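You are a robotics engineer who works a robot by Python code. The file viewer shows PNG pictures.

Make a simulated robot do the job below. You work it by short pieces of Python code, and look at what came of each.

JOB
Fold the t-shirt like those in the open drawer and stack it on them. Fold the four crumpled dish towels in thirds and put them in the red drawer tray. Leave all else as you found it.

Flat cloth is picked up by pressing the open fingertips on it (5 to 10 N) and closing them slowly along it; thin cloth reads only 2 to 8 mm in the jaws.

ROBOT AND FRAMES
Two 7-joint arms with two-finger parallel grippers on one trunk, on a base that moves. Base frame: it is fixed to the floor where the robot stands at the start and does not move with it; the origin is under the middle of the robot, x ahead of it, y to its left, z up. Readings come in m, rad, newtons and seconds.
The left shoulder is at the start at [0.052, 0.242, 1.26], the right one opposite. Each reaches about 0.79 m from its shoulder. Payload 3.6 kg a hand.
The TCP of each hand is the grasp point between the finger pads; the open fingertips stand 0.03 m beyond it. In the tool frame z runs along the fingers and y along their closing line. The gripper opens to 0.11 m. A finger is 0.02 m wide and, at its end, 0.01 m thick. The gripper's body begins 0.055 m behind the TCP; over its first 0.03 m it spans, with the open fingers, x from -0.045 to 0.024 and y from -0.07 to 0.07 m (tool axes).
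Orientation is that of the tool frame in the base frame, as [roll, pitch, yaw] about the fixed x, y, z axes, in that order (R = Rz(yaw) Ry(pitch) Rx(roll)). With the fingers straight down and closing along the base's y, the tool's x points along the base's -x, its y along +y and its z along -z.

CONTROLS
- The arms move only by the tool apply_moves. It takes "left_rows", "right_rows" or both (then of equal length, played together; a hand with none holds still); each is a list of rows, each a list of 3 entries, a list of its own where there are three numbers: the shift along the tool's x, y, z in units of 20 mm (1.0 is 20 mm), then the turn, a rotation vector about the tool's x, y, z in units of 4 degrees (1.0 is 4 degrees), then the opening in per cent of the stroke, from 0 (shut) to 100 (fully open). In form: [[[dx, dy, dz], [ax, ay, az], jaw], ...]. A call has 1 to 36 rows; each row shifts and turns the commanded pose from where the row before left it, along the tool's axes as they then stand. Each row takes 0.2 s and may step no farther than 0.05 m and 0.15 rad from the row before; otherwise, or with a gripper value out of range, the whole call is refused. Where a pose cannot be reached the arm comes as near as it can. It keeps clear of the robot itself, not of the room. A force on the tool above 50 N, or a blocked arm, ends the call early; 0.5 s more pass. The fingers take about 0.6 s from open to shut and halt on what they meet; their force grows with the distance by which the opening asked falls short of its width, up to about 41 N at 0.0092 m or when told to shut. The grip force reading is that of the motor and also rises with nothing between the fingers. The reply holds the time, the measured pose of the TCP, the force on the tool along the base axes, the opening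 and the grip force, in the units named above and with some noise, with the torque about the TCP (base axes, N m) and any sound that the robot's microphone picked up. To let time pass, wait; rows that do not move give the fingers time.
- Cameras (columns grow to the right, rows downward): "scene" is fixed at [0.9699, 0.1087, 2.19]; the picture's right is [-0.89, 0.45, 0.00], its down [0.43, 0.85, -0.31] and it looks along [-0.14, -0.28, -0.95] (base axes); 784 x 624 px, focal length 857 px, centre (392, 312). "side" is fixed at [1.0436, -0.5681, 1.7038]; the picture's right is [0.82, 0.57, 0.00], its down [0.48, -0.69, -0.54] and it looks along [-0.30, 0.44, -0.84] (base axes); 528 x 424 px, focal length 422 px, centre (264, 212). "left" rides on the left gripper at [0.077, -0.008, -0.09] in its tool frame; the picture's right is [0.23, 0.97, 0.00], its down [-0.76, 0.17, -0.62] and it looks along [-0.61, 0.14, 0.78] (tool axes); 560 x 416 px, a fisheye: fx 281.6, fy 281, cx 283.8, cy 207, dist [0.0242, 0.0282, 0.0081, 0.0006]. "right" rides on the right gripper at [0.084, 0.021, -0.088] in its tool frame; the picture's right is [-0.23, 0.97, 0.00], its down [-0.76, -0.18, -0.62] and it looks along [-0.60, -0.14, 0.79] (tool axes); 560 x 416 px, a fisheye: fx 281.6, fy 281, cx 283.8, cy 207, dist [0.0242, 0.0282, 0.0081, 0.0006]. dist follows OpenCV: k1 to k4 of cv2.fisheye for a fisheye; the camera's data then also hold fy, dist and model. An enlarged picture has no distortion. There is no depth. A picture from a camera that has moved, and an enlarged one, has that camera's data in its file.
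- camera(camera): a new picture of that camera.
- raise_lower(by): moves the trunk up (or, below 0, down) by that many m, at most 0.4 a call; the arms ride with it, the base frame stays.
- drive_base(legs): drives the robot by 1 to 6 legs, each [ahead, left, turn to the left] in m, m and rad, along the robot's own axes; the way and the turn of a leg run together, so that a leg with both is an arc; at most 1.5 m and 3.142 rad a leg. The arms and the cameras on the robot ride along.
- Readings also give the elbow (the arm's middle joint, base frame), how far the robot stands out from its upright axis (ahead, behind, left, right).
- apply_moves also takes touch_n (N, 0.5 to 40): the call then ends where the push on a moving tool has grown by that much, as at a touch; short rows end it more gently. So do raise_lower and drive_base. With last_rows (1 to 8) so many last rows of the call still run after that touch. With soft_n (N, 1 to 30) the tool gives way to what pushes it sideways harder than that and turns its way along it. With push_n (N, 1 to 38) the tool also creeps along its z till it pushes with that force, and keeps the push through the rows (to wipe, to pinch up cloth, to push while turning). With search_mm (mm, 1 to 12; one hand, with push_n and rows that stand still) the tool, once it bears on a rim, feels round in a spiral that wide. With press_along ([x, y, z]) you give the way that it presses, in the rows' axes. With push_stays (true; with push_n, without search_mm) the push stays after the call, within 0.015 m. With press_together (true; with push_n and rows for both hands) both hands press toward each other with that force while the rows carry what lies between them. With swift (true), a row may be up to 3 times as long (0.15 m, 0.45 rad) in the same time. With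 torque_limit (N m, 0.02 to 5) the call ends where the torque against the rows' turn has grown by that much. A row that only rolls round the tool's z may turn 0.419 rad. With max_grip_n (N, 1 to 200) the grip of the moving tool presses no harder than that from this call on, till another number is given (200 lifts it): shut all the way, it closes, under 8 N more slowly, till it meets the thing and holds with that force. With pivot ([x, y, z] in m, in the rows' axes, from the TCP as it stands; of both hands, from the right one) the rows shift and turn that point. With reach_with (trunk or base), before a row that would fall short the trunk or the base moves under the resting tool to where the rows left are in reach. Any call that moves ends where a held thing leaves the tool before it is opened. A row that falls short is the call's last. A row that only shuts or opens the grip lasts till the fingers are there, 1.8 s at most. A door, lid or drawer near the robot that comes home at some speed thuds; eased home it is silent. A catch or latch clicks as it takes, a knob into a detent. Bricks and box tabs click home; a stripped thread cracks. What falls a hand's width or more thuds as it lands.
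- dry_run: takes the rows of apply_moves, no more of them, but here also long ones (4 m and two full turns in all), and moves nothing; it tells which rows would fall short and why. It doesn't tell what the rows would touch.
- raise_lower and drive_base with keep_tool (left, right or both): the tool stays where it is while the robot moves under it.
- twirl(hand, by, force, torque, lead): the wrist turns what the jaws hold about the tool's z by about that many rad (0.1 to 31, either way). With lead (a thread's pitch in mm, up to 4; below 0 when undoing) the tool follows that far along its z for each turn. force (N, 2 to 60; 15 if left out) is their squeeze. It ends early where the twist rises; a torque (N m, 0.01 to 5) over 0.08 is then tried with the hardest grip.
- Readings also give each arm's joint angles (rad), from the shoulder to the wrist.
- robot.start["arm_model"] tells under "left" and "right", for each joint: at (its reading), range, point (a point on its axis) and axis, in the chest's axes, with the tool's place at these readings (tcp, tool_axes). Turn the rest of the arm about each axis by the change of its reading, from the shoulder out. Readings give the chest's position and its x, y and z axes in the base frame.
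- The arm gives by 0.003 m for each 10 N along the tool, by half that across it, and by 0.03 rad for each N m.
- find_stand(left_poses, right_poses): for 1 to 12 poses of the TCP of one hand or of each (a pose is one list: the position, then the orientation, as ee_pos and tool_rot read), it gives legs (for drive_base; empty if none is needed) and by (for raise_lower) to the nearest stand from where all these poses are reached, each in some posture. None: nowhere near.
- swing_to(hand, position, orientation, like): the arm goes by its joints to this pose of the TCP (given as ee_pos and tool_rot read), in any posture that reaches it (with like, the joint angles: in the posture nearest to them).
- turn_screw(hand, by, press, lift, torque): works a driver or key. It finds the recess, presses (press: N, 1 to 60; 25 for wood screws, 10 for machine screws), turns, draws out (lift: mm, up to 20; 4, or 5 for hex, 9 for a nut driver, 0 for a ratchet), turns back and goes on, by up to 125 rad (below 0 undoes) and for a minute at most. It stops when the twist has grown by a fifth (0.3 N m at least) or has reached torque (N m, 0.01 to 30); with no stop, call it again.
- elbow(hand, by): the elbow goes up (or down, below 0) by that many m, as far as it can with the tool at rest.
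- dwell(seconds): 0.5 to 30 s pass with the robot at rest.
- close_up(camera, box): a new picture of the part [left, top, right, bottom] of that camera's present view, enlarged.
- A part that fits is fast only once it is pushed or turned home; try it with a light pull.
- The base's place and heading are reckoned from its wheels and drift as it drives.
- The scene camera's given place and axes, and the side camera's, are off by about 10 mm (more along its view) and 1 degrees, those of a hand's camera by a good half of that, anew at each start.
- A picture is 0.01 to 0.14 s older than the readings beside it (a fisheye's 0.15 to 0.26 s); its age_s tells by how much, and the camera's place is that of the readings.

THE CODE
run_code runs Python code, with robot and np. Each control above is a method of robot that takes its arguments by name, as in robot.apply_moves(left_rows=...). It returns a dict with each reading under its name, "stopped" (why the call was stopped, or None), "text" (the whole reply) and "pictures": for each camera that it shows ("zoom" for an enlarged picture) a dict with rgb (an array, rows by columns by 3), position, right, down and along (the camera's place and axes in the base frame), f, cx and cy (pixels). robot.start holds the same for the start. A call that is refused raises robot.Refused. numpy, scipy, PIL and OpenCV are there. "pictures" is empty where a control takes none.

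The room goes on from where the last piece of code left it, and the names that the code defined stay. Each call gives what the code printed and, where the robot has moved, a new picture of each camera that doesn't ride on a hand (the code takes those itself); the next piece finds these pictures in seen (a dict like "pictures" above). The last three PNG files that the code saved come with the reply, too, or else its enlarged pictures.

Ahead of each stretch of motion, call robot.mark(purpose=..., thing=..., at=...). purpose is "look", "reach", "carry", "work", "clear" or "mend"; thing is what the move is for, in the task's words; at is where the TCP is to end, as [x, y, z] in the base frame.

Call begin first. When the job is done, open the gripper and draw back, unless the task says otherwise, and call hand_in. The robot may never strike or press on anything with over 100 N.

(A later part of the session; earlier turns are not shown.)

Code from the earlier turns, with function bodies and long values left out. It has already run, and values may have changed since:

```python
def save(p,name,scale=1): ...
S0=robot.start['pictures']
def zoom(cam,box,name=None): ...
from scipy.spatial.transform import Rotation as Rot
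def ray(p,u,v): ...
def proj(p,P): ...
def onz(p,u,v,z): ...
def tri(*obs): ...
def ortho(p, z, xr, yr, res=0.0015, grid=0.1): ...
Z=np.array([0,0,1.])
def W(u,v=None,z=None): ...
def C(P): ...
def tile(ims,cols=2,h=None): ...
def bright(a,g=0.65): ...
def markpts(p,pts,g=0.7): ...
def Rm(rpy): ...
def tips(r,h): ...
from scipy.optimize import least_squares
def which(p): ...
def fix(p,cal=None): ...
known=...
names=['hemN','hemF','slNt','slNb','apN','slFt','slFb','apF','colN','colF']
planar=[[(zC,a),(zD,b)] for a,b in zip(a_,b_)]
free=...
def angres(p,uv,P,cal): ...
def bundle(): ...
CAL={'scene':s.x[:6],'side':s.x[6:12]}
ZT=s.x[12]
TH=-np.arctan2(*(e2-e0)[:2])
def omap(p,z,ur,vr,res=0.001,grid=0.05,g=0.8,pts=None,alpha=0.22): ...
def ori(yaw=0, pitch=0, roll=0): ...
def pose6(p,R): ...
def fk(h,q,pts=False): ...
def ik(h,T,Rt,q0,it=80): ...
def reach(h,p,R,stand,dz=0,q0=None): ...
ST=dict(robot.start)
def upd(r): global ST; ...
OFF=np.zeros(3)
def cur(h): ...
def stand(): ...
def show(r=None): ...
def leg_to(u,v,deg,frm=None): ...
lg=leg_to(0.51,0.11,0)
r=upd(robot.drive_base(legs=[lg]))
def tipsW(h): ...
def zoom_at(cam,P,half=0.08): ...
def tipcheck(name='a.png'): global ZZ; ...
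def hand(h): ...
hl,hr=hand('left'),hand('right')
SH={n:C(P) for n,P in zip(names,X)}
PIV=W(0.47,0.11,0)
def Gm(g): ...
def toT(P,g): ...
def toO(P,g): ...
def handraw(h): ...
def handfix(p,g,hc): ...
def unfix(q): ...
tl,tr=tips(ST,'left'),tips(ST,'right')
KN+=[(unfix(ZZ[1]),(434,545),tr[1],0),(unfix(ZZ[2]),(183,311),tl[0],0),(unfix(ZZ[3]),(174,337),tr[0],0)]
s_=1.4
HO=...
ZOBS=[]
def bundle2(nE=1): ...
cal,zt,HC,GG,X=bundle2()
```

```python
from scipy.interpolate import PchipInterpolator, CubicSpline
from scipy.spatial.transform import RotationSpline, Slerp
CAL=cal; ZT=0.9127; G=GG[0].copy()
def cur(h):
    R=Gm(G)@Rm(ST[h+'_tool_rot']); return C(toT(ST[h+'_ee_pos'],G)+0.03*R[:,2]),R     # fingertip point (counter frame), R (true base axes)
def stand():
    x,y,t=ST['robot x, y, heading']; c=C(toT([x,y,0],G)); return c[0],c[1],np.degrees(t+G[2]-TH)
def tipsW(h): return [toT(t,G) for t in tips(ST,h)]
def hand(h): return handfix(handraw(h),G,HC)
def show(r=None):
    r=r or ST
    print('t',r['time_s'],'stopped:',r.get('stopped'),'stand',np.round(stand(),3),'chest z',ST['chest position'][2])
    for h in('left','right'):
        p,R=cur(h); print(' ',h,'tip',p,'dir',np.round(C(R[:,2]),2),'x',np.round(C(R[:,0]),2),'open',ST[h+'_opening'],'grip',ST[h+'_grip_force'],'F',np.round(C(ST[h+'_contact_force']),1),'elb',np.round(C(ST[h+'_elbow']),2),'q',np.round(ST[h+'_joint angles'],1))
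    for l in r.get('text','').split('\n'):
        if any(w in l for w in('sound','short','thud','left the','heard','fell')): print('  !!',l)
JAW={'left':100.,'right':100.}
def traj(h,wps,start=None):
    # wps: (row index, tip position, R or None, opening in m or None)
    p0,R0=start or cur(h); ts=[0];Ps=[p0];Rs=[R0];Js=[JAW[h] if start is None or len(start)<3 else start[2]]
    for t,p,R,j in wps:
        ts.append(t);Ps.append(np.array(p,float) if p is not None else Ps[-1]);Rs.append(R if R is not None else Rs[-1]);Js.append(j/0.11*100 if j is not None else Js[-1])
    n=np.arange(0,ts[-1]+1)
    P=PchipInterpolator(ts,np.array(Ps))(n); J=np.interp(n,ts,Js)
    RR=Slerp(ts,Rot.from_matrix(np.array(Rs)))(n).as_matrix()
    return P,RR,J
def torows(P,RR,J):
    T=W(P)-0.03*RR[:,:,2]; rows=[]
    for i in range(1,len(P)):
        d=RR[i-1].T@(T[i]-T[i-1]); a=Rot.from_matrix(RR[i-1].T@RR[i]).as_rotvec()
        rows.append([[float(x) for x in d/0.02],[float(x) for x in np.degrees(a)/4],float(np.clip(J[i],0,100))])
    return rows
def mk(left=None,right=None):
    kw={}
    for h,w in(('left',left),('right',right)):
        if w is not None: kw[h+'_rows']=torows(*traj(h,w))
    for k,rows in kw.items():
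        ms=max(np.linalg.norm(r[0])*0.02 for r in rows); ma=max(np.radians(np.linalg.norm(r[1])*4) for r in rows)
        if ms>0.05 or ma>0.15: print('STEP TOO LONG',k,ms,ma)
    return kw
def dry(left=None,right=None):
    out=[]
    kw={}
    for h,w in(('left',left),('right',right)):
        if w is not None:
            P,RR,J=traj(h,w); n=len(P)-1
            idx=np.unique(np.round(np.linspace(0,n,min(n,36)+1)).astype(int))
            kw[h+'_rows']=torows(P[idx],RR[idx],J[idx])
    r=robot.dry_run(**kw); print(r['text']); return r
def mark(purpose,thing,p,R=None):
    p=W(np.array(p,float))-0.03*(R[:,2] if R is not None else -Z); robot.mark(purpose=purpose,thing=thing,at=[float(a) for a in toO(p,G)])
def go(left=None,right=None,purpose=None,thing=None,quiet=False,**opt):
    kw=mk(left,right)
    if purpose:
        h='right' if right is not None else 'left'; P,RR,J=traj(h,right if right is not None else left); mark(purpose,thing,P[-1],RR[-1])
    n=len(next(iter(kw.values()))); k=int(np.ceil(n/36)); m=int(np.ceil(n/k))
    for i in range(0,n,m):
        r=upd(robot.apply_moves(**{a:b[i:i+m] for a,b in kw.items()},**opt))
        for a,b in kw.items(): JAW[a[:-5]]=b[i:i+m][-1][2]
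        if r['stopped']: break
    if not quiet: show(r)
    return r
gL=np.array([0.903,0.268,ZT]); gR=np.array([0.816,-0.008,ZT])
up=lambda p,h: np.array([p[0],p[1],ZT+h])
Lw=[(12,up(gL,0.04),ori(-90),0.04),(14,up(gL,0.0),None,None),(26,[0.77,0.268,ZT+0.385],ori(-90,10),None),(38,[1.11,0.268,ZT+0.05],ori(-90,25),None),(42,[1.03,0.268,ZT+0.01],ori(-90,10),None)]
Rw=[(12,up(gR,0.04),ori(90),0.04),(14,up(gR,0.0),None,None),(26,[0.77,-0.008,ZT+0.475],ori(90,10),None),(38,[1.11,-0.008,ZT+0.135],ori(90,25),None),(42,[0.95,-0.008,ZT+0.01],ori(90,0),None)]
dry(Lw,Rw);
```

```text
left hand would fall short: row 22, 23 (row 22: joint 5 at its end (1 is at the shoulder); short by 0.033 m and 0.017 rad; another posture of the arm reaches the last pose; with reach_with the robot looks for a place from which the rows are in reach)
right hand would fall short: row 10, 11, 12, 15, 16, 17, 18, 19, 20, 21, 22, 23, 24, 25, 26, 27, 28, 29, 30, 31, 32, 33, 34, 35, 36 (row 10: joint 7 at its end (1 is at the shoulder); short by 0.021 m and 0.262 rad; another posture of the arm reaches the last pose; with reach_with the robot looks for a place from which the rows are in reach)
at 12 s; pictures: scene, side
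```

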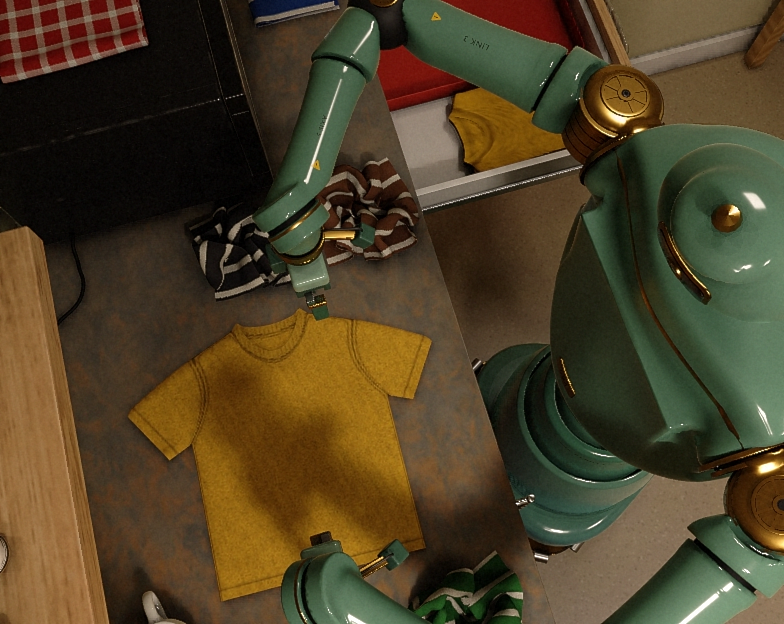

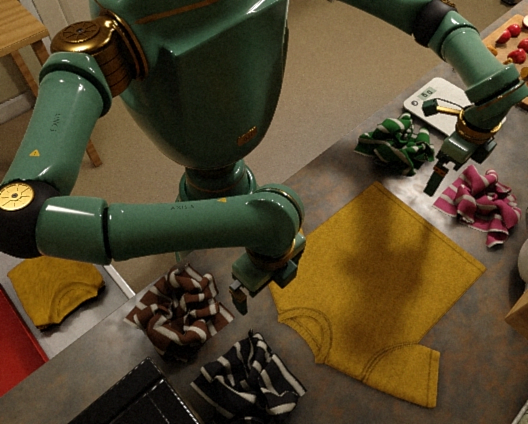

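```python
for pt,ut in((0,0.77),(15,0.77),(25,0.79),(35,0.79)):
    Lw=[(12,up(gL,0.04),ori(-90),0.04),(14,up(gL,0.0),None,None),(26,[ut,0.268,ZT+0.385],ori(-90,pt),None),(38,[1.11,0.268,ZT+0.05],ori(-90,25),None),(42,[1.03,0.268,ZT+0.01],ori(-90,10),None)]
    Rw=[(12,up(gR,0.04),ori(-90),0.04),(14,up(gR,0.0),None,None),(26,[ut,-0.008,ZT+0.475],ori(-90,pt),None),(38,[1.11,-0.008,ZT+0.135],ori(-90,25),None),(42,[0.95,-0.008,ZT+0.01],ori(-90,0),None)]
    print(pt,ut);dry(Lw,Rw)
def chest():
    return toT(ST['chest position'],G),Gm(G)@np.array(ST['chest axes']).T
def sim(h,wps,every=2):
    P,RR,J=traj(h,wps);pc,Rc=chest();q=np.array(ST[h+'_joint angles'])
    for i in range(len(P)):
        q,e=ik(h,Rc.T@(W(P[i])-0.03*RR[i][:,2]-pc),Rc.T@RR[i],q)
        if i%every==0:
            _,_,pp,_=fk(h,q,True); print(i,np.round(P[i],2),np.round(q,2),round(e,3),'elb',np.round(C(Rc@pp[3]+pc),2))
Lw=[(12,up(gL,0.04),ori(-90),0.04),(14,up(gL,0.0),None,None),(26,[0.77,0.268,ZT+0.385],ori(-90,10),None),(38,[1.11,0.268,ZT+0.05],ori(-90,25),None),(42,[1.03,0.268,ZT+0.01],ori(-90,10),None)]
sim('left',Lw)
```

```text
0 0.77
left hand would fall short: row 20, 21, 22, 23, 24 (row 20: joint 5 at its end (1 is at the shoulder); short by 0.005 m and 0.0 rad; another posture of the arm reaches the last pose; with reach_with the robot looks for a place from which the rows are in reach)
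15 0.77
left hand would fall short: row 22 (row 22: joint 5 at its end (1 is at the shoulder); short by 0.009 m and 0.017 rad; another posture of the arm reaches the last pose; with reach_with the robot looks for a place from which the rows are in reach)
25 0.79
every row is in reach
35 0.79
every row is in reach
0 [1.01 0.31 1.03] [ 1.34  0.52 -1.1   1.44  2.09 -2.31  1.67] 0.0 elb [0.79 0.49 1.18]
2 [0.98 0.3  1.02] [ 1.3   0.56 -1.09  1.6   2.14 -2.35  1.54] 0.0 elb [0.78 0.5  1.17]
4 [0.95 0.29 1.02] [ 1.24  0.58 -1.07  1.72  2.15 -2.39  1.38] 0.0 elb [0.78 0.5  1.16]
6 [0.93 0.28 1.01] [ 1.17  0.58 -1.04  1.81  2.15 -2.43  1.2 ] 0.0 elb [0.77 0.5  1.14]
8 [0.92 0.27 0.99] [ 1.09  0.57 -1.    1.87  2.13 -2.47  0.99] 0.0 elb [0.76 0.5  1.12]
10 [0.91 0.27 0.97] [ 1.    0.55 -0.95  1.9   2.09 -2.52  0.75] 0.0 elb [0.75 0.49 1.1 ]
12 [0.9  0.27 0.95] [ 0.89  0.51 -0.88  1.89  2.03 -2.58  0.48] 0.0 elb [0.74 0.48 1.08]
14 [0.9  0.27 0.91] [ 0.75  0.44 -0.79  1.85  1.85 -2.56  0.35] 0.0 elb [0.71 0.47 1.04]
16 [0.89 0.27 0.94] [ 0.82  0.51 -0.85  1.95  1.96 -2.58  0.48] 0.0 elb [0.72 0.48 1.06]
18 [0.87 0.27 1.01] [ 1.07  0.62 -0.98  2.13  2.24 -2.58  0.72] 0.0 elb [0.75 0.52 1.13]
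20 [0.84 0.27 1.11] [ 1.44  0.69 -1.08  2.25  2.56 -2.52  0.9 ] 0.0 elb [0.77 0.53 1.22]
22 [0.8  0.27 1.2 ] [ 1.82  0.71 -1.13  2.26  2.84 -2.44  0.95] 0.0 elb [0.77 0.54 1.31]
24 [0.78 0.27 1.27] [ 2.55  0.76 -1.68  2.18  2.84 -1.96  0.44] 0.011 elb [0.67 0.55 1.45]
26 [0.77 0.27 1.3 ] [ 2.84  0.72 -1.9   2.14  2.84 -1.84  0.25] 0.033 elb [0.62 0.53 1.49]
28 [0.8  0.27 1.28] [ 2.75  0.73 -1.9   2.17  2.81 -1.77  0.25] 0.0 elb [0.64 0.54 1.48]
30 [0.86 0.27 1.22] [ 2.55  0.71 -1.94  2.15  2.49 -1.65  0.21] 0.0 elb [0.69 0.53 1.45]
32 [0.94 0.27 1.15] [ 2.28  0.65 -1.98  2.    2.16 -1.51  0.12] 0.0 elb [0.74 0.52 1.4 ]
34 [1.02 0.27 1.07] [ 2.02  0.56 -1.99  1.74  1.9  -1.36 -0.02] 0.0 elb [0.78 0.5  1.35]
36 [1.08 0.27 1.01] [ 1.82  0.46 -1.99  1.45  1.74 -1.21 -0.17] 0.0 elb [0.81 0.47 1.29]
38 [1.11 0.27 0.96] [ 1.71  0.4  -1.99  1.32  1.62 -1.1  -0.22] 0.0 elb [0.82 0.45 1.26]
40 [1.09 0.27 0.94] [ 1.68  0.39 -1.99  1.28  1.76 -1.16 -0.29] 0.0 elb [0.82 0.45 1.25]
42 [1.03 0.27 0.92] [ 1.69  0.44 -2.02  1.43  1.84 -1.23 -0.22] 0.0 elb [0.81 0.46 1.26]
at 12 s; pictures: scene, side
```

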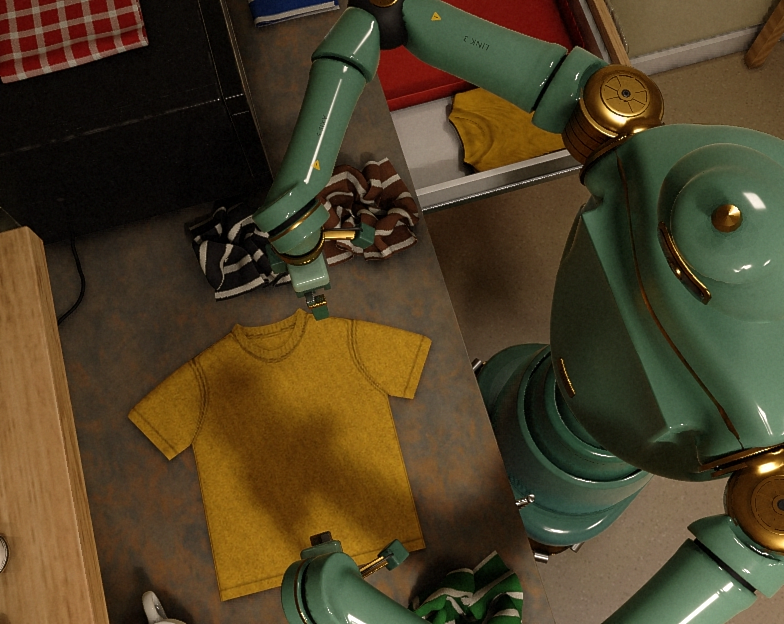

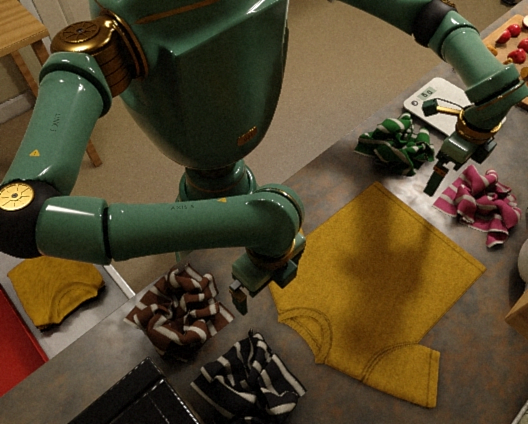

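```python
Lw=[(12,up(gL,0.022),ori(-90),0.042)]
Rw=[(6,[0.86,-0.05,ZT+0.085],ori(-45),0.07),(12,up(gR,0.022),ori(-90),0.042)]
go(Lw,Rw,'reach','t-shirt')
hl,hr=hand('left'),hand('right')
SH={n:C(P) for n,P in zip(names,X)}
save(tile([markpts(hl,list(X[:10])),markpts(hr,list(X[:10]))]),'b.png',1.4)
tipcheck()
```

```text
t 15.6 stopped: None stand [0.476 0.103 1.625] chest z 1.2619
  left tip [0.9027 0.2674 0.936 ] dir [-0.  0. -1.] x [0. 1. 0.] open 0.042 grip 0.1 F [-0.3 -0.4  0.9] elb [0.73 0.49 1.08] q [ 0.9  0.5 -0.9  1.9  1.9 -2.5  0.4]
  right tip [ 0.8149 -0.0089  0.9354] dir [-0. -0. -1.] x [-0.  1. -0.] open 0.042 grip 0.0 F [0.1 0.2 0.1] elb [ 0.78 -0.3   1.17] q [ 1.3  0.7 -1.6  2.2 -2.5  1.9 -0.6]
at 16 s; pictures: scene, side, b.png, a.png
```

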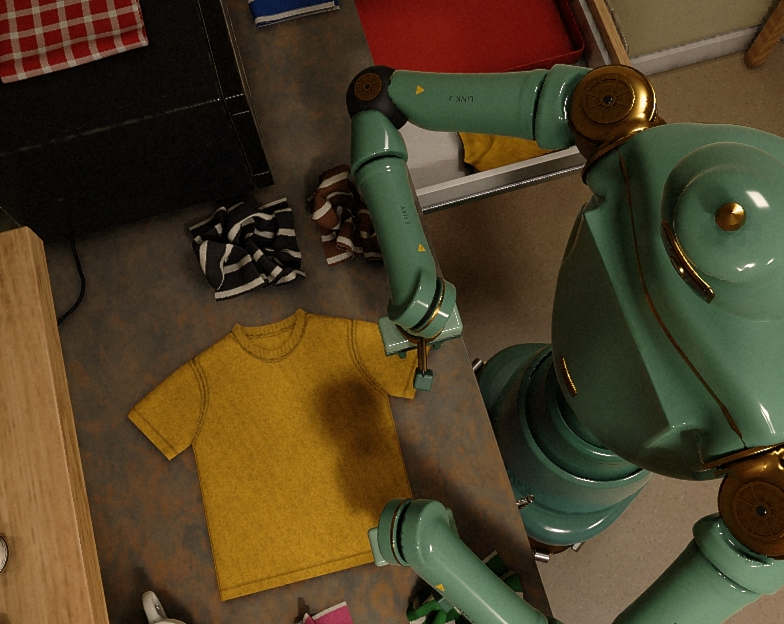

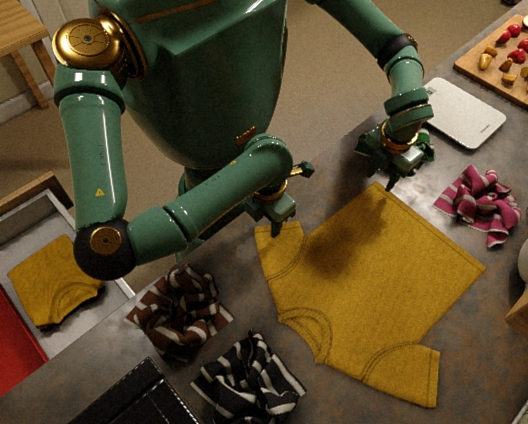

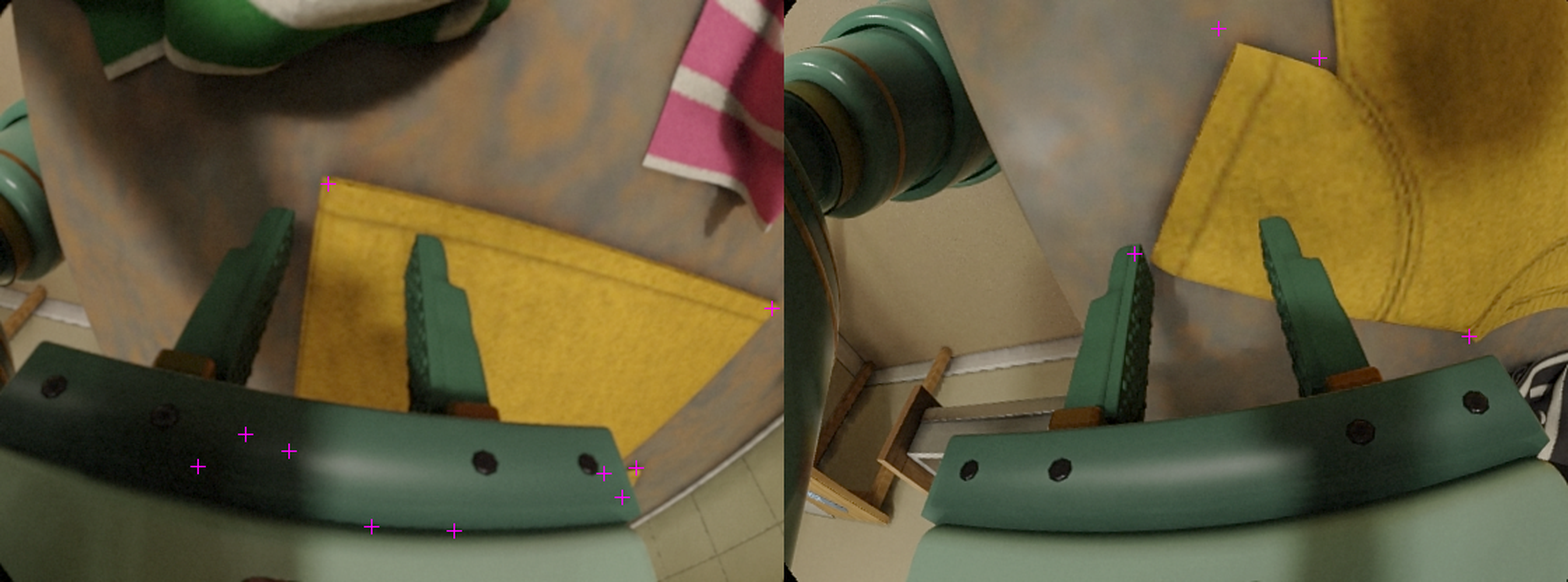

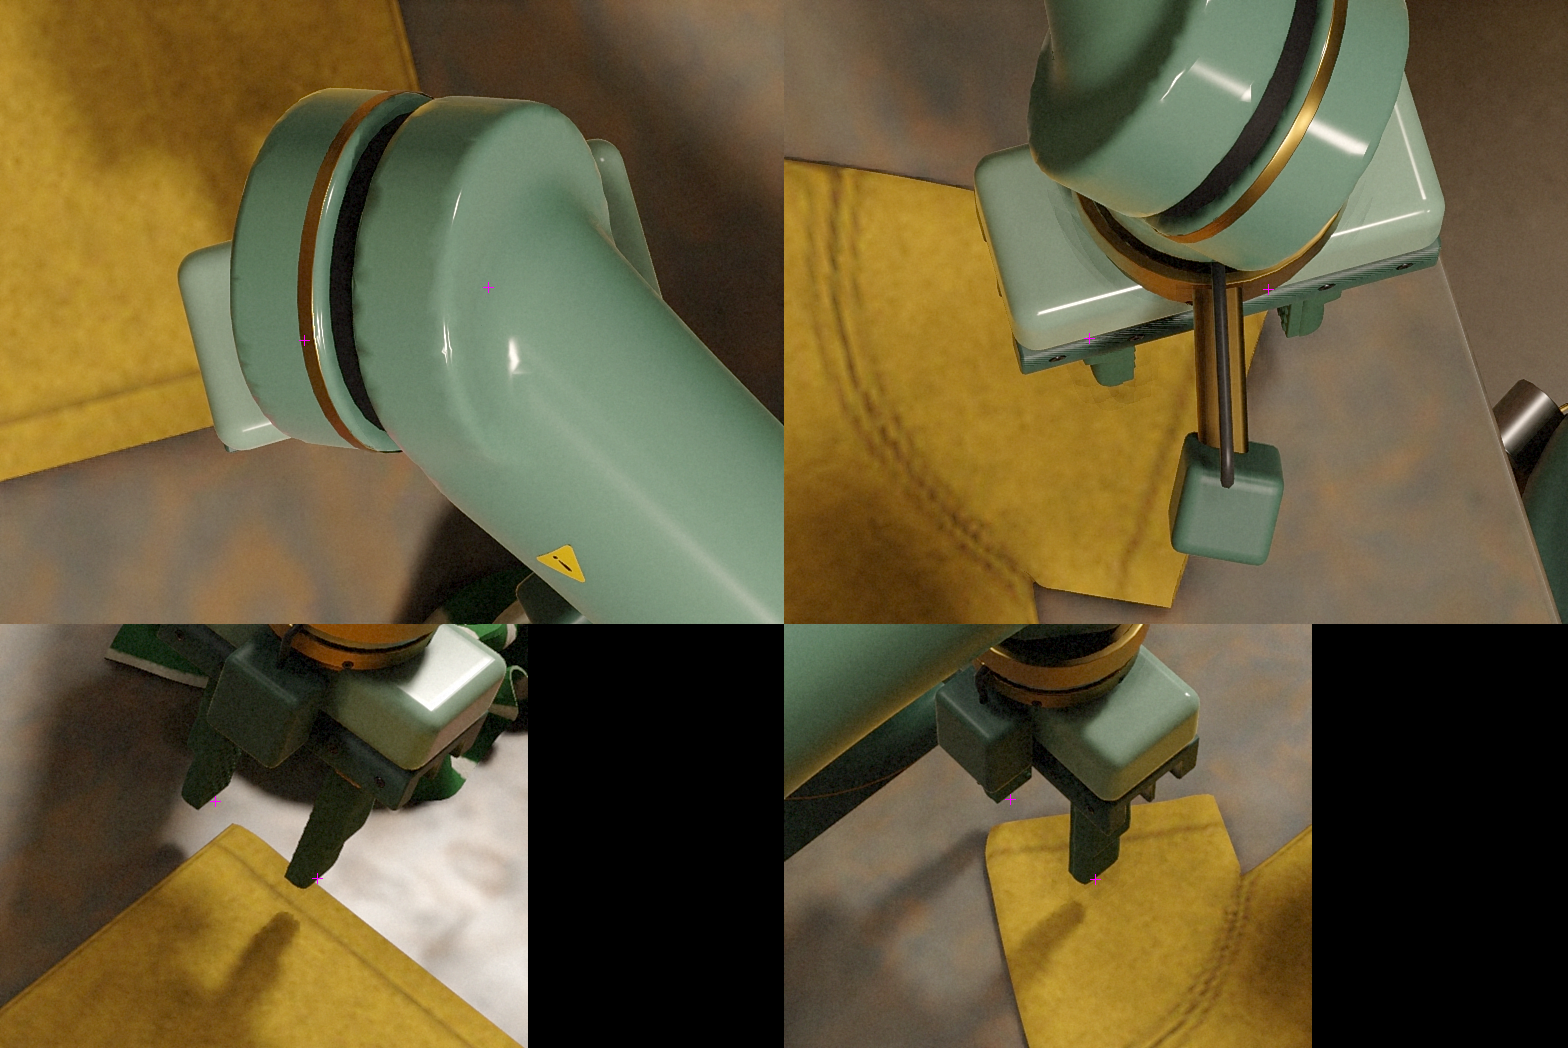

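```python
def rawof(q):
    # undo handfix
    k=HC[q['hand']];Rt=q['tool'];R=Gm(G)@Rt@Rot.from_rotvec(k[3:]).as_matrix()@Rt.T;p=dict(q)
    p['position']=toO(q['position'],G)-Rt@k[:3]
    for a in('right','down','along'): p[a]=R.T@q[a]
    return p
a,b=rawof(hl),rawof(hr)
HO+=[(a,(323/s_,177/s_),0,0),(a,(779/s_,305/s_),1,0),(b,(454/s_,43/s_),3,0),(b,(555/s_,76/s_),4,0),(b,(367/s_,262/s_),2,0),(b,(694/s_,343/s_),8,0)]
tl,tr=tips(ST,'left'),tips(ST,'right')
KN+=[(unfix(ZZ[2]),(200,176),tl[0],0),(unfix(ZZ[2]),(305,256),tl[1],0),(unfix(ZZ[3]),(308,249),tr[1],0)]
cal,zt,HC,GG,X=bundle2(); print(cal,zt,HC,GG,C([GG[0][0],GG[0][1],0]))
CAL=cal;G=GG[0].copy()
SH={n:C(P) for n,P in zip(names,X)};print(SH)
for p,uv,P,e in KN:
    P=P if e is None else toT(P,GG[e]); print(np.round(angres(p,uv,P,cal)*np.linalg.norm(P-p['position'])*1000,1),end=' ')
print();show()
hl,hr=hand('left'),hand('right')
pl=[C(t) for t in tipsW('left')+tipsW('right')]
save(tile([omap(hl,ZT,(0.82,1.0),(0.18,0.36),0.0003,0.02,pts=pl),omap(hr,ZT,(0.73,0.91),(-0.1,0.08),0.0003,0.02,pts=pl)]),'b.png')
```

```text
chi2 129.76461193647123 153
{'scene': array([-0.002 ,  0.0052,  0.0282, -0.002 , -0.0223, -0.0217]), 'side': array([-0.0039, -0.008 ,  0.0195,  0.0077, -0.0086, -0.004 ])} 0.9145285095279946 {'left': array([ 0.0056,  0.0058, -0.0102,  0.0065,  0.0016,  0.0202]), 'right': array([-0.0035, -0.0078, -0.0042,  0.0065, -0.0101,  0.0049])} [[ 0.0074 -0.0009  0.0093]] [0.0074 0.0008 0.    ]
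{'hemN': array([0.8847, 0.2841, 0.9136]), 'hemF': array([1.1904, 0.2757, 0.9135]), 'slNt': array([ 0.7853, -0.0185,  0.915 ]), 'slNb': array([0.8412, 0.0669, 0.9152]), 'apN': array([0.8762, 0.0495, 0.9148]), 'slFt': array([ 1.2731, -0.0299,  0.914 ]), 'slFb': array([1.2211, 0.0576, 0.9155]), 'apF': array([1.1853, 0.0447, 0.9151]), 'colN': array([ 0.9745, -0.1249,  0.915 ]), 'colF': array([ 1.0802, -0.1279,  0.9135])}
[3.3 1.1] [ 1.9 -2.1] [ 0.4 -0.7] [ 1.  -3.1] [3.9 2.2] [1.6 2.9] [ 0.6 -0.8] [-0.7  0.6] [ 0.8 -1.1] [ 2.8 -2.2] [ 3.9 -7.4] [ 7.2 -0.5] [ 5.4 -1.8] [4.2 0.1] 
t 15.6 stopped: None stand [0.478 0.107 1.582] chest z 1.2619
  left tip [0.9049 0.2715 0.936 ] dir [-0.  0. -1.] x [0. 1. 0.] open 0.042 grip 0.1 F [-0.3 -0.4  0.9] elb [0.73 0.49 1.08] q [ 0.9  0.5 -0.9  1.9  1.9 -2.5  0.4]
  right tip [ 0.8169 -0.0048  0.9354] dir [-0. -0. -1.] x [-0.  1. -0.] open 0.042 grip 0.0 F [0.1 0.2 0.1] elb [ 0.78 -0.3   1.17] q [ 1.3  0.7 -1.6  2.2 -2.5  1.9 -0.6]
at 16 s; pictures: b.png
```

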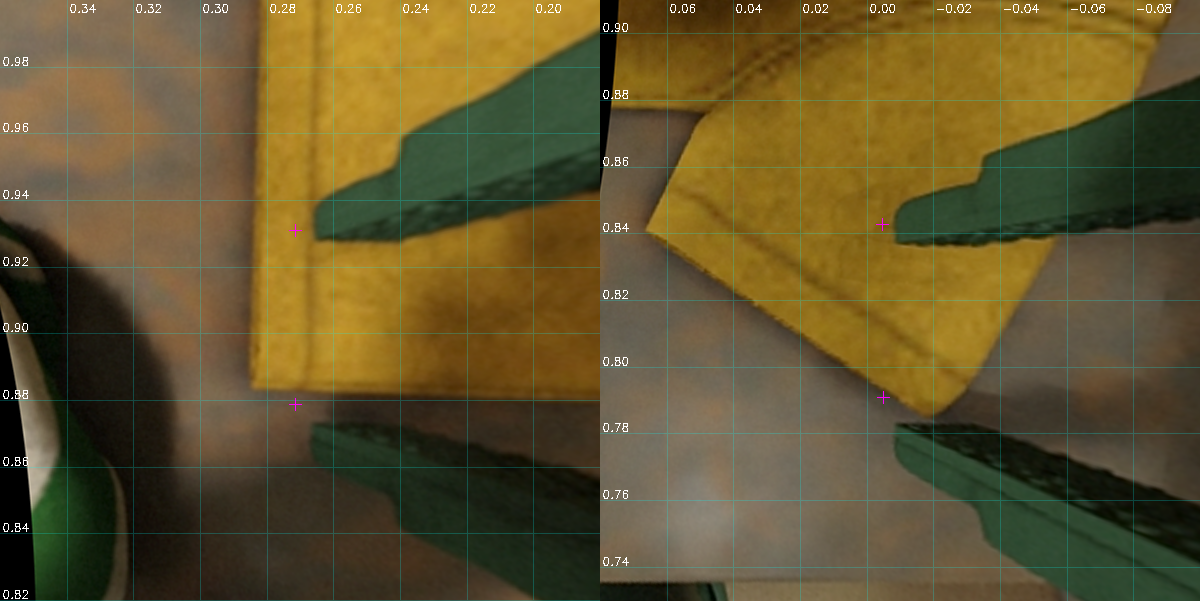

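```python
ZT=0.914
def still(h,js): return [[[0,0,0],[0,0,0],float(j)] for j in js]
def pinch(hands,f=7,npress=4,nclose=8,thing='t-shirt'):
    mark('work',thing,cur(hands[-1])[0],cur(hands[-1])[1])
    kw={h+'_rows':still(h,[JAW[h]]*npress+list(np.linspace(JAW[h],0,nclose+1)[1:])+[0]) for h in hands}
    r=upd(robot.apply_moves(**kw,push_n=f))
    for h in hands: JAW[h]=0.
    show(r); return r
go([(3,[0.915,0.269,ZT+0.007],None,None)],[(3,[0.823,-0.010,ZT+0.007],None,None)],'reach','t-shirt')
r=pinch(['left','right']); print(r['text'])
hl,hr=hand('left'),hand('right')
save(tile([bright(hl),bright(hr)]),'b.png',1.4)
```

```text
t 16.7 stopped: None stand [0.478 0.107 1.582] chest z 1.2619
  left tip [0.9148 0.2699 0.9208] dir [-0.  0. -1.] x [0. 1. 0.] open 0.042 grip 0.1 F [-0.3 -0.1  1.2] elb [0.73 0.48 1.07] q [ 0.8  0.5 -0.9  1.8  1.8 -2.4  0.3]
  right tip [ 0.8228 -0.0095  0.9209] dir [-0. -0. -1.] x [-0.  1. -0.] open 0.042 grip 0.0 F [-0.2  0.3  0.1] elb [ 0.78 -0.3   1.16] q [ 1.3  0.7 -1.6  2.2 -2.5  1.8 -0.6]
t 29.7 stopped: None stand [0.478 0.107 1.582] chest z 1.2617
  left tip [0.9153 0.2693 0.9123] dir [ 0.01 -0.   -1.  ] x [-0.  1. -0.] open 0.0032 grip 41.3 F [-1.5  0.4  6.7] elb [0.72 0.48 1.06] q [ 0.8  0.5 -0.9  1.8  1.8 -2.4  0.3]
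  right tip [ 0.8228 -0.0091  0.9138] dir [ 0. -0. -1.] x [ 0.  1. -0.] open 0.0036 grip 26.8 F [-0.  -0.8  6.1] elb [ 0.78 -0.3   1.16] q [ 1.3  0.7 -1.6  2.2 -2.6  1.8 -0.6]
time_s: 29.7
left_ee_pos: [0.9451, 0.0566, 0.9423]
left_tool_rot: [3.135, 0.003, 1.339]
left_contact_force: [-1.4, 0.7, 6.7]
left_mean force: [-0.46, -0.23, 6.35]
left_torque: [0.06, -0.04, -0.02]
left_opening: 0.0032
left_grip_force: 41.3
left_joint angles: [0.822, 0.478, -0.878, 1.806, 1.798, -2.41, 0.271]
left_elbow: [0.8111, 0.3039, 1.059]
right_ee_pos: [0.791, -0.1929, 0.9438]
right_tool_rot: [3.138, 0.004, 1.337]
right_contact_force: [-0.2, -0.8, 6.1]
right_mean force: [-0.13, 0.43, 6.55]
right_torque: [-0.08, -0.03, -0.04]
right_opening: 0.0036
right_grip_force: 26.8
right_joint angles: [1.281, 0.658, -1.609, 2.157, -2.553, 1.838, -0.606]
right_elbow: [0.691, -0.462, 1.161]
left joints allow a turn about the tool's z of: [3.316, -2.793]
right joints allow a turn about the tool's z of: [3.84, -2.967]
trunk travel left (down, up): [-0.375, 0.388]
robot x, y, heading: [0.4828, -0.0004, -0.205]
stands out: [0.5, 0.28, 0.44, 0.47]
chest position: [0.5146, -0.0074, 1.2617]
chest axes: [[0.975, -0.2039, -0.0883], [0.2047, 0.9788, 0.0001], [0.0864, -0.0181, 0.9961]]
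stops so far: 1
at 30 s; pictures: scene, side, b.png
```

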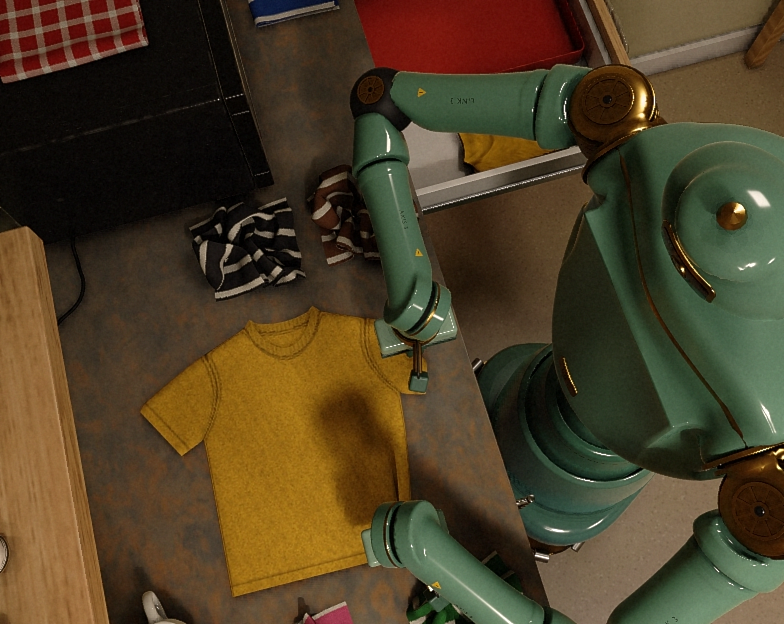

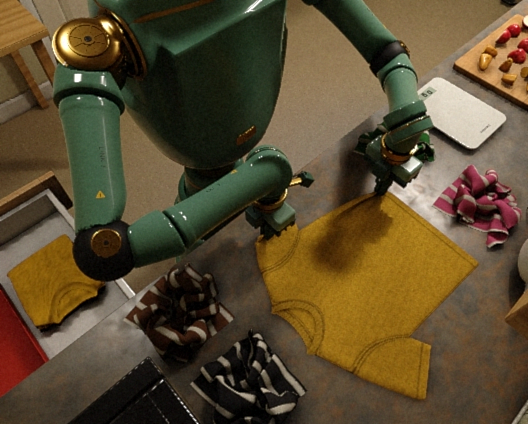

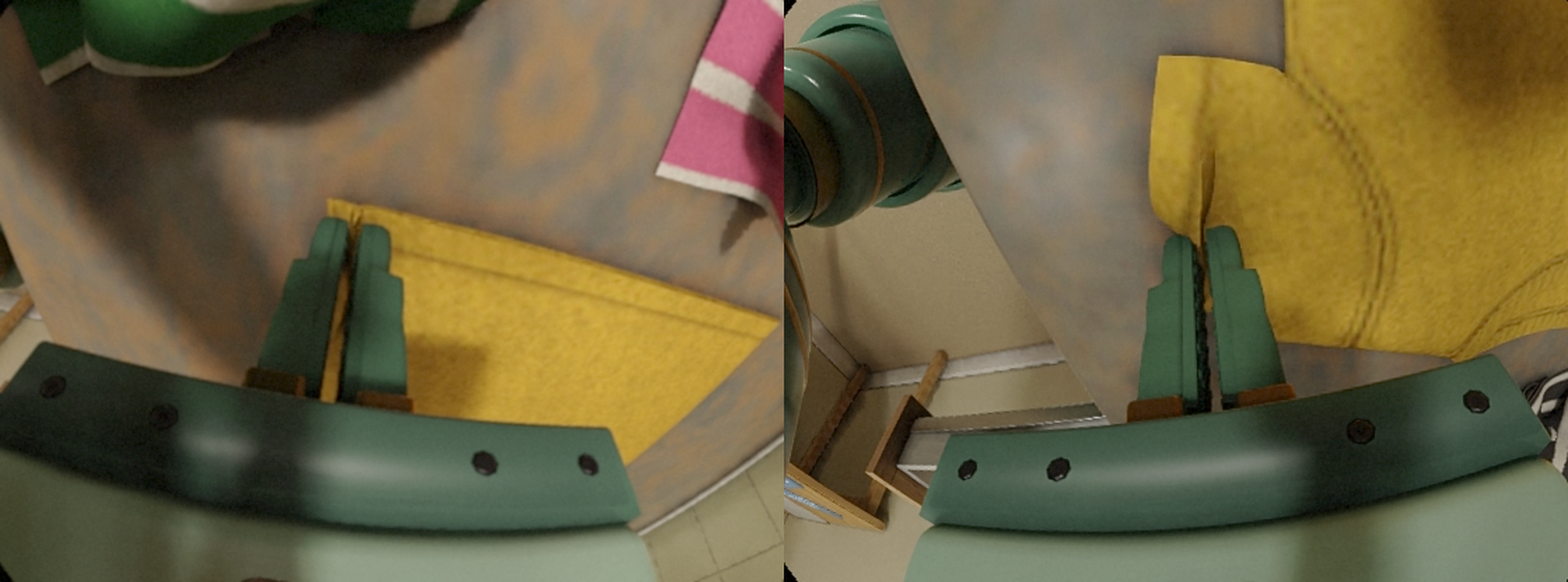

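```python
Lw=[(8,[0.90,0.269,ZT+0.16],ori(-90,12),0),(18,[0.78,0.268,ZT+0.365],ori(-90,27),0)]
Rw=[(8,[0.85,-0.009,ZT+0.22],ori(-90,12),0),(18,[0.78,-0.008,ZT+0.45],ori(-90,27),0)]
r=dry(Lw,Rw)
if 'every row' in r['text']:
    go(Lw,Rw,'work','t-shirt')
    z=zoom_at('side',W(0.8,0.1,1.1),0.3); save(bright(z),'a.png',1.5)
    hl,hr=hand('left'),hand('right')
    save(tile([bright(hl),bright(hr)]),'b.png',1.2)
```

```text
every row is in reach
t 35.0 stopped: None stand [0.478 0.107 1.582] chest z 1.2611
  left tip [0.7801 0.2683 1.278 ] dir [ 0.45  0.   -0.89] x [0. 1. 0.] open 0.0032 grip 40.6 F [-0.2 -0.3  0.8] elb [0.71 0.55 1.41] q [ 2.3  0.8 -1.2  2.4  2.8 -2.2  0.9]
  right tip [ 0.7801 -0.0097  1.3623] dir [ 0.45  0.   -0.89] x [-0.  1.  0.] open 0.0036 grip 26.7 F [ 0.   0.4 -0.4] elb [ 0.72 -0.28  1.46] q [ 2.4  0.6 -1.2  2.1 -2.   2.5 -0.9]
at 36 s; pictures: scene, side, a.png, b.png
```

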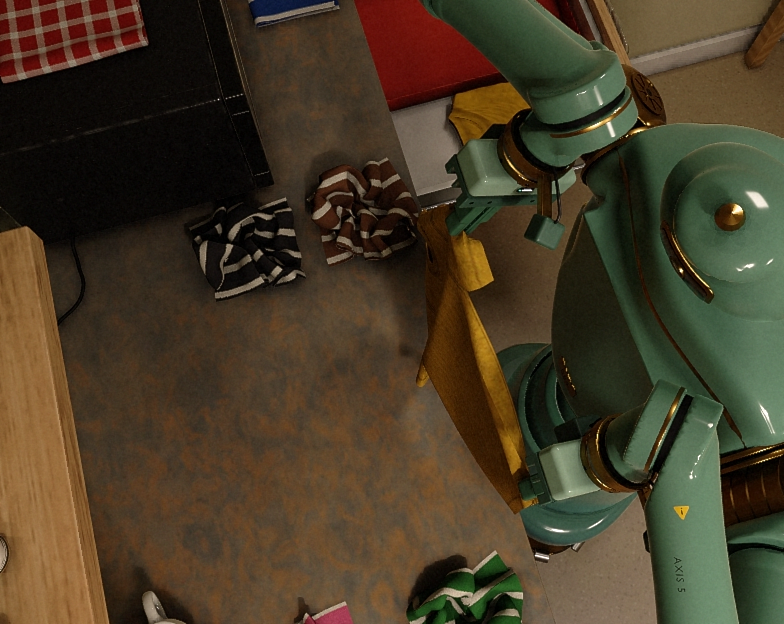

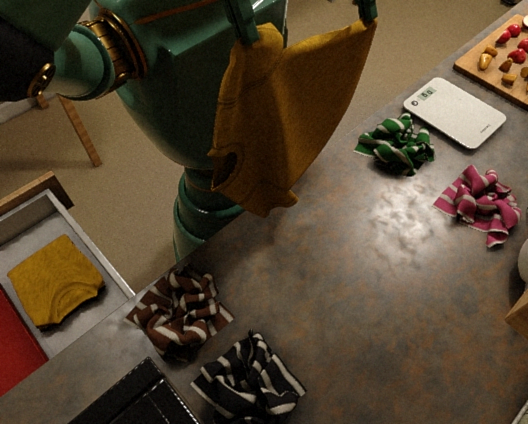

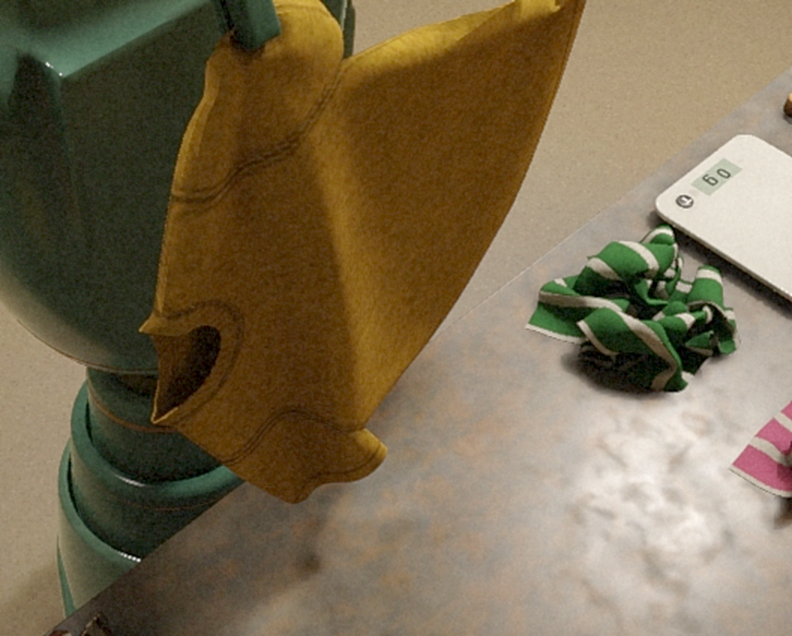

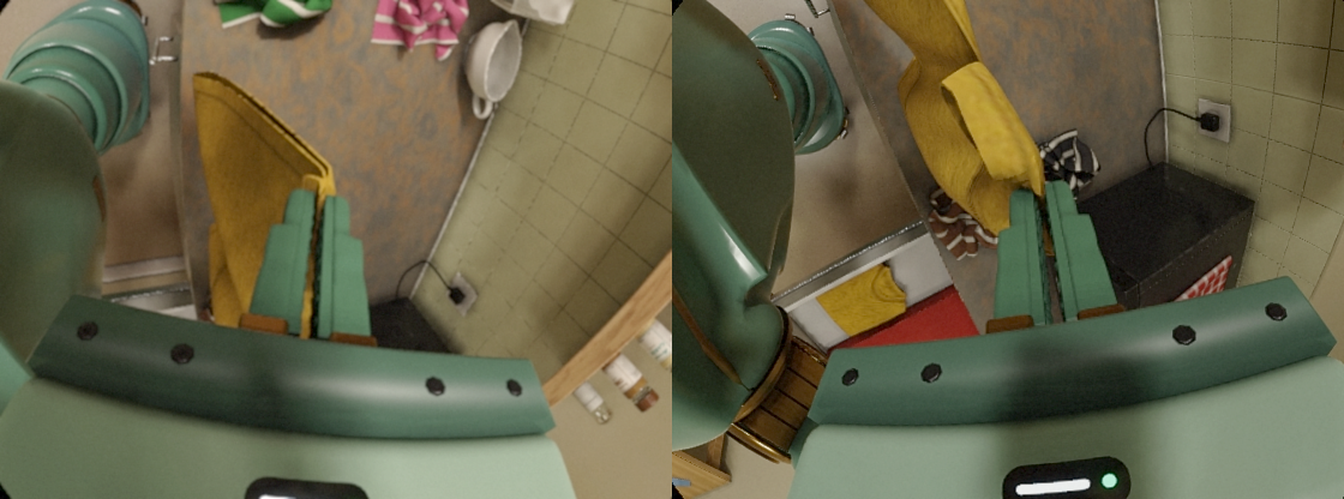

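```python
Lw=[(3,[0.79,0.269,ZT+0.335],None,0),(7,[0.87,0.27,ZT+0.275],None,0),(13,[1.01,0.271,ZT+0.15],None,0),(19,[1.125,0.271,ZT+0.03],ori(-90,25),0)]
Rw=[(3,[0.79,-0.009,ZT+0.42],None,0),(7,[0.87,-0.009,ZT+0.36],None,0),(13,[1.01,-0.009,ZT+0.235],None,0),(19,[1.13,-0.009,ZT+0.11],ori(-90,27),0)]
r=dry(Lw,Rw)
if 'every row' in r['text']:
    go(Lw,Rw,'work','t-shirt')
def views(ur=(0.7,1.3),vr=(-0.2,0.4),res=0.0008,name='a.png',z=None,pts=None,hands=(),g=0.75):
    global VS
    ctr=W((ur[0]+ur[1])/2,(vr[0]+vr[1])/2,ZT); VS=[]
    for c in('scene','side'):
        p=fix(S0[c]); q=proj(p,W(np.array([[u,v,z or ZT] for u in ur for v in vr]))); H,Wd=p['rgb'].shape[:2]
        box=[int(max(0,q[:,0].min())),int(max(0,q[:,1].min())),int(min(Wd,q[:,0].max())),int(min(H,q[:,1].max()))]
        VS.append(fix(zoom(c,box)))
    VS+=[hand(h) for h in hands]
    save(tile([omap(p,z or ZT,ur,vr,res,pts=pts,g=g) for p in VS]),name)
views(hands=('left','right'))
```

```text
every row is in reach
t 43.3 stopped: None stand [0.478 0.107 1.582] chest z 1.2618
  left tip [1.1277 0.2698 0.9438] dir [ 0.43  0.   -0.9 ] x [0. 1. 0.] open 0.0032 grip 41.0 F [-0.4 -0.3  0.9] elb [0.79 0.43 1.13] q [ 1.2  0.3 -1.1  1.2  1.2 -1.6 -0.4]
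  right tip [ 1.1319 -0.0096  1.0229] dir [ 0.45  0.   -0.89] x [-0.  1.  0.] open 0.0036 grip 26.7 F [ 0.1  0.1 -0.2] elb [ 0.82 -0.23  1.22] q [ 1.5  0.4 -1.5  1.3 -2.5  1.5 -1. ]
at 43 s; pictures: scene, side, a.png
```

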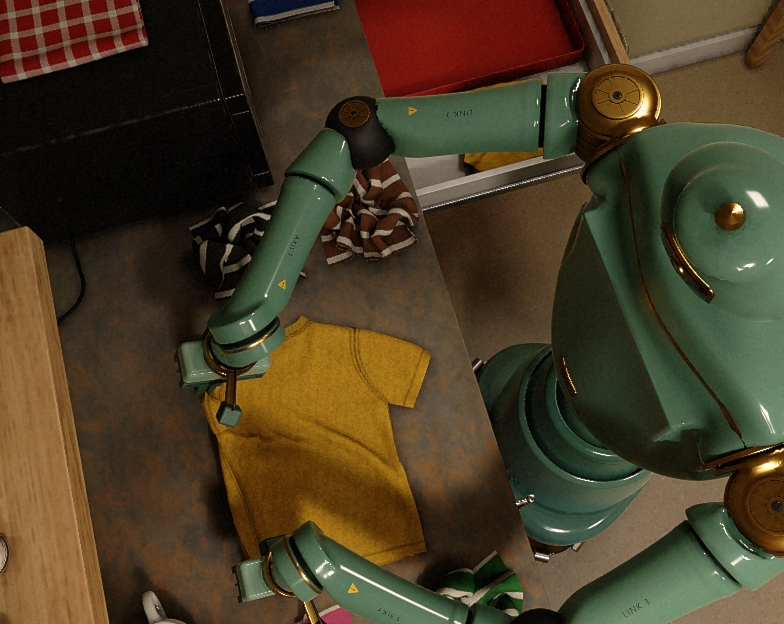

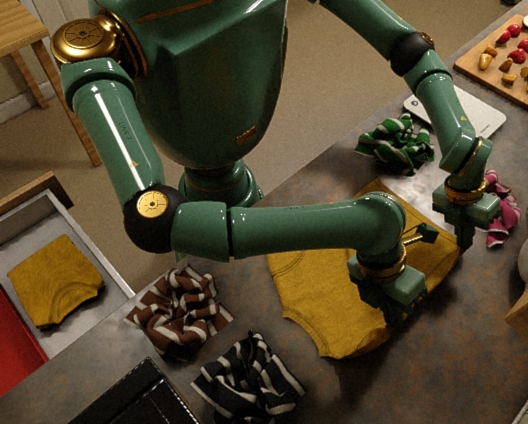

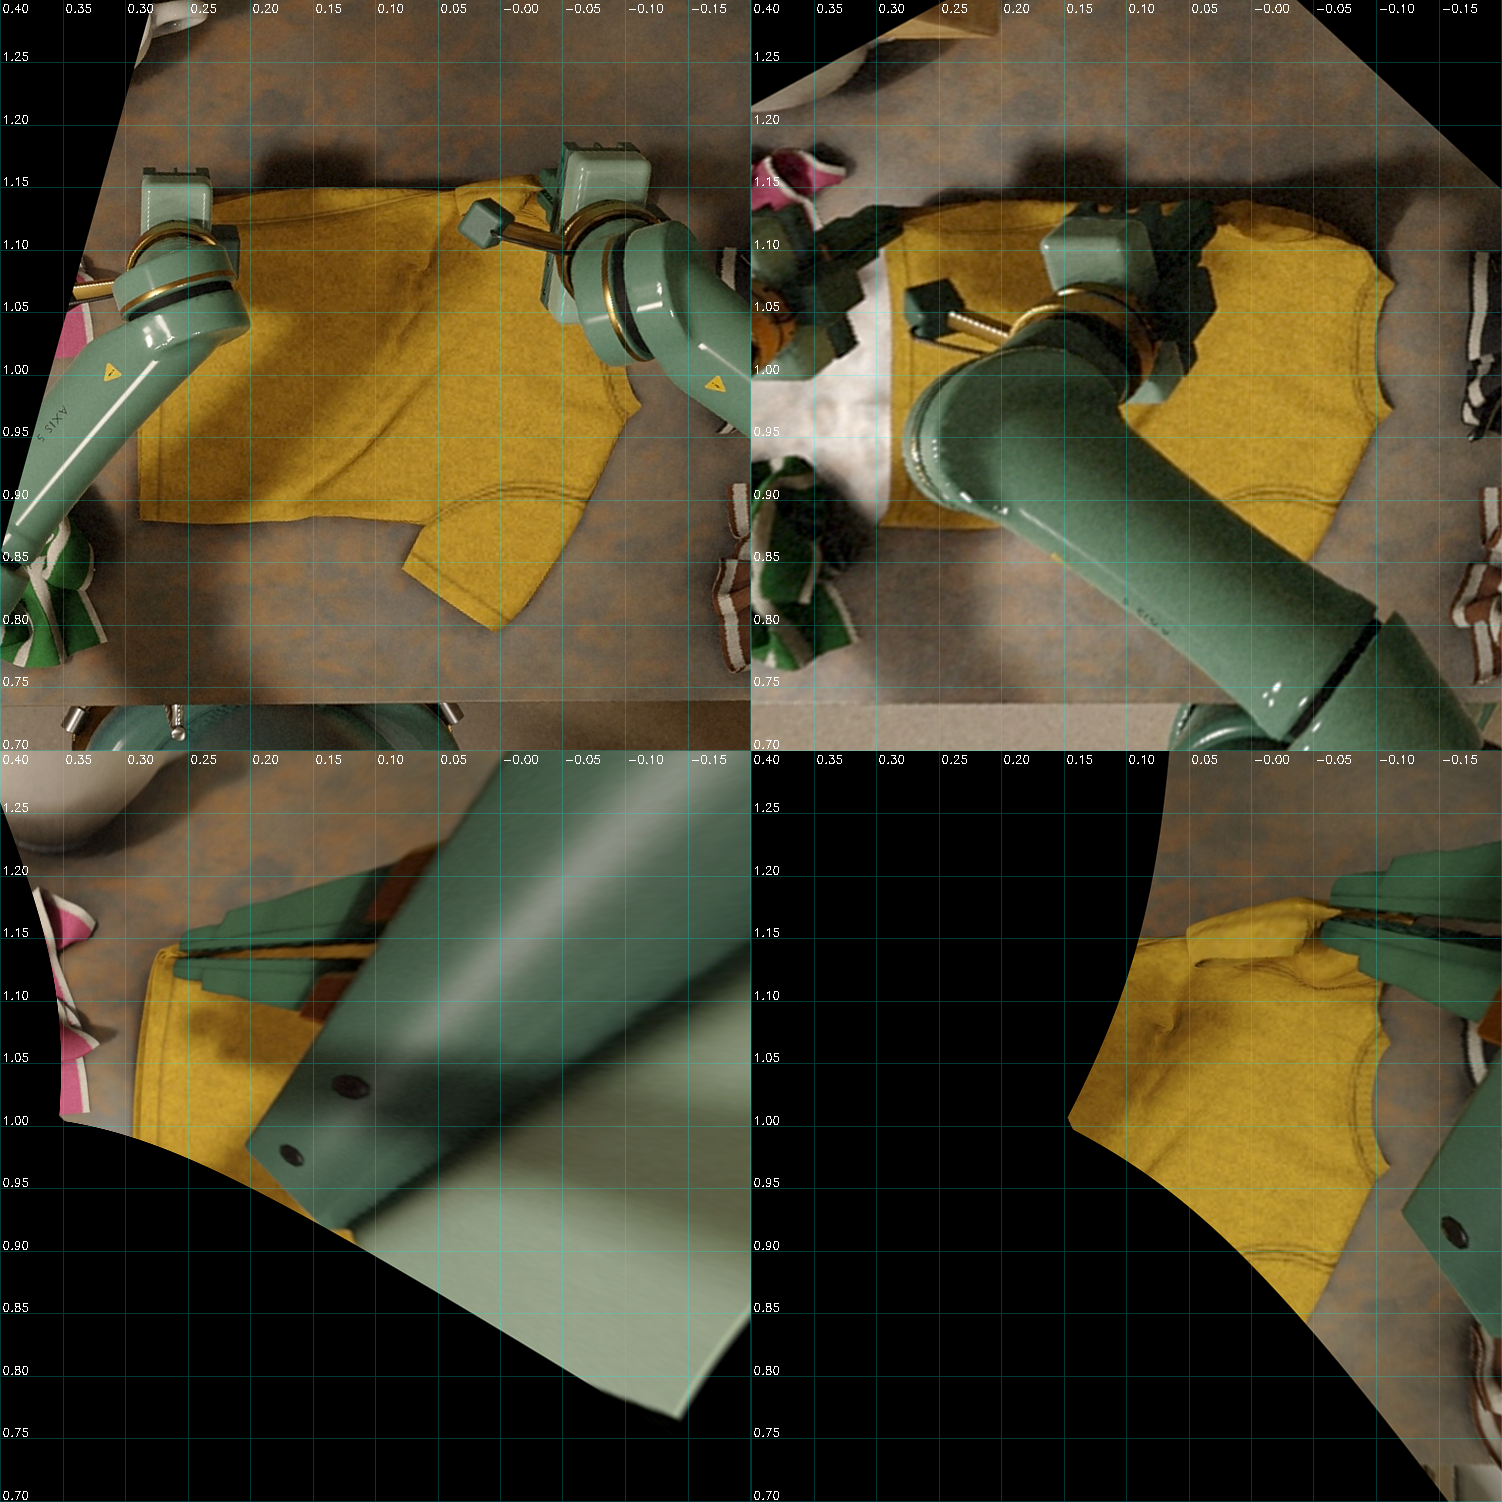

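```python
Lw=[(4,[1.118,0.27,ZT+0.03],None,0),(9,[1.095,0.27,ZT+0.012],ori(-90,15),0)]
Rw=[(4,[1.075,-0.008,ZT+0.085],None,0),(9,[1.015,-0.006,ZT+0.012],ori(-90,10),0)]
go(Lw,Rw,'work','t-shirt')
views((0.85,1.25),(-0.15,0.35),0.0007,hands=('left','right'))
save(tile([bright(p) for p in VS[2:]]),'b.png',1.3)
```

```text
t 46.4 stopped: None stand [0.478 0.107 1.582] chest z 1.2604
  left tip [1.094  0.2708 0.9271] dir [ 0.26 -0.   -0.97] x [ 0.  1. -0.] open 0.0032 grip 40.5 F [-0.3 -0.4  0.8] elb [0.79 0.43 1.13] q [ 1.2  0.3 -1.1  1.2  1.4 -1.7 -0.3]
  right tip [ 1.0155 -0.0052  0.9256] dir [ 0.18 -0.   -0.98] x [0. 1. 0.] open 0.0036 grip 26.3 F [0.1 0.2 0.2] elb [ 0.81 -0.25  1.19] q [ 1.4  0.5 -1.6  1.5 -2.4  1.6 -0.9]
at 47 s; pictures: scene, side, a.png, b.png
```

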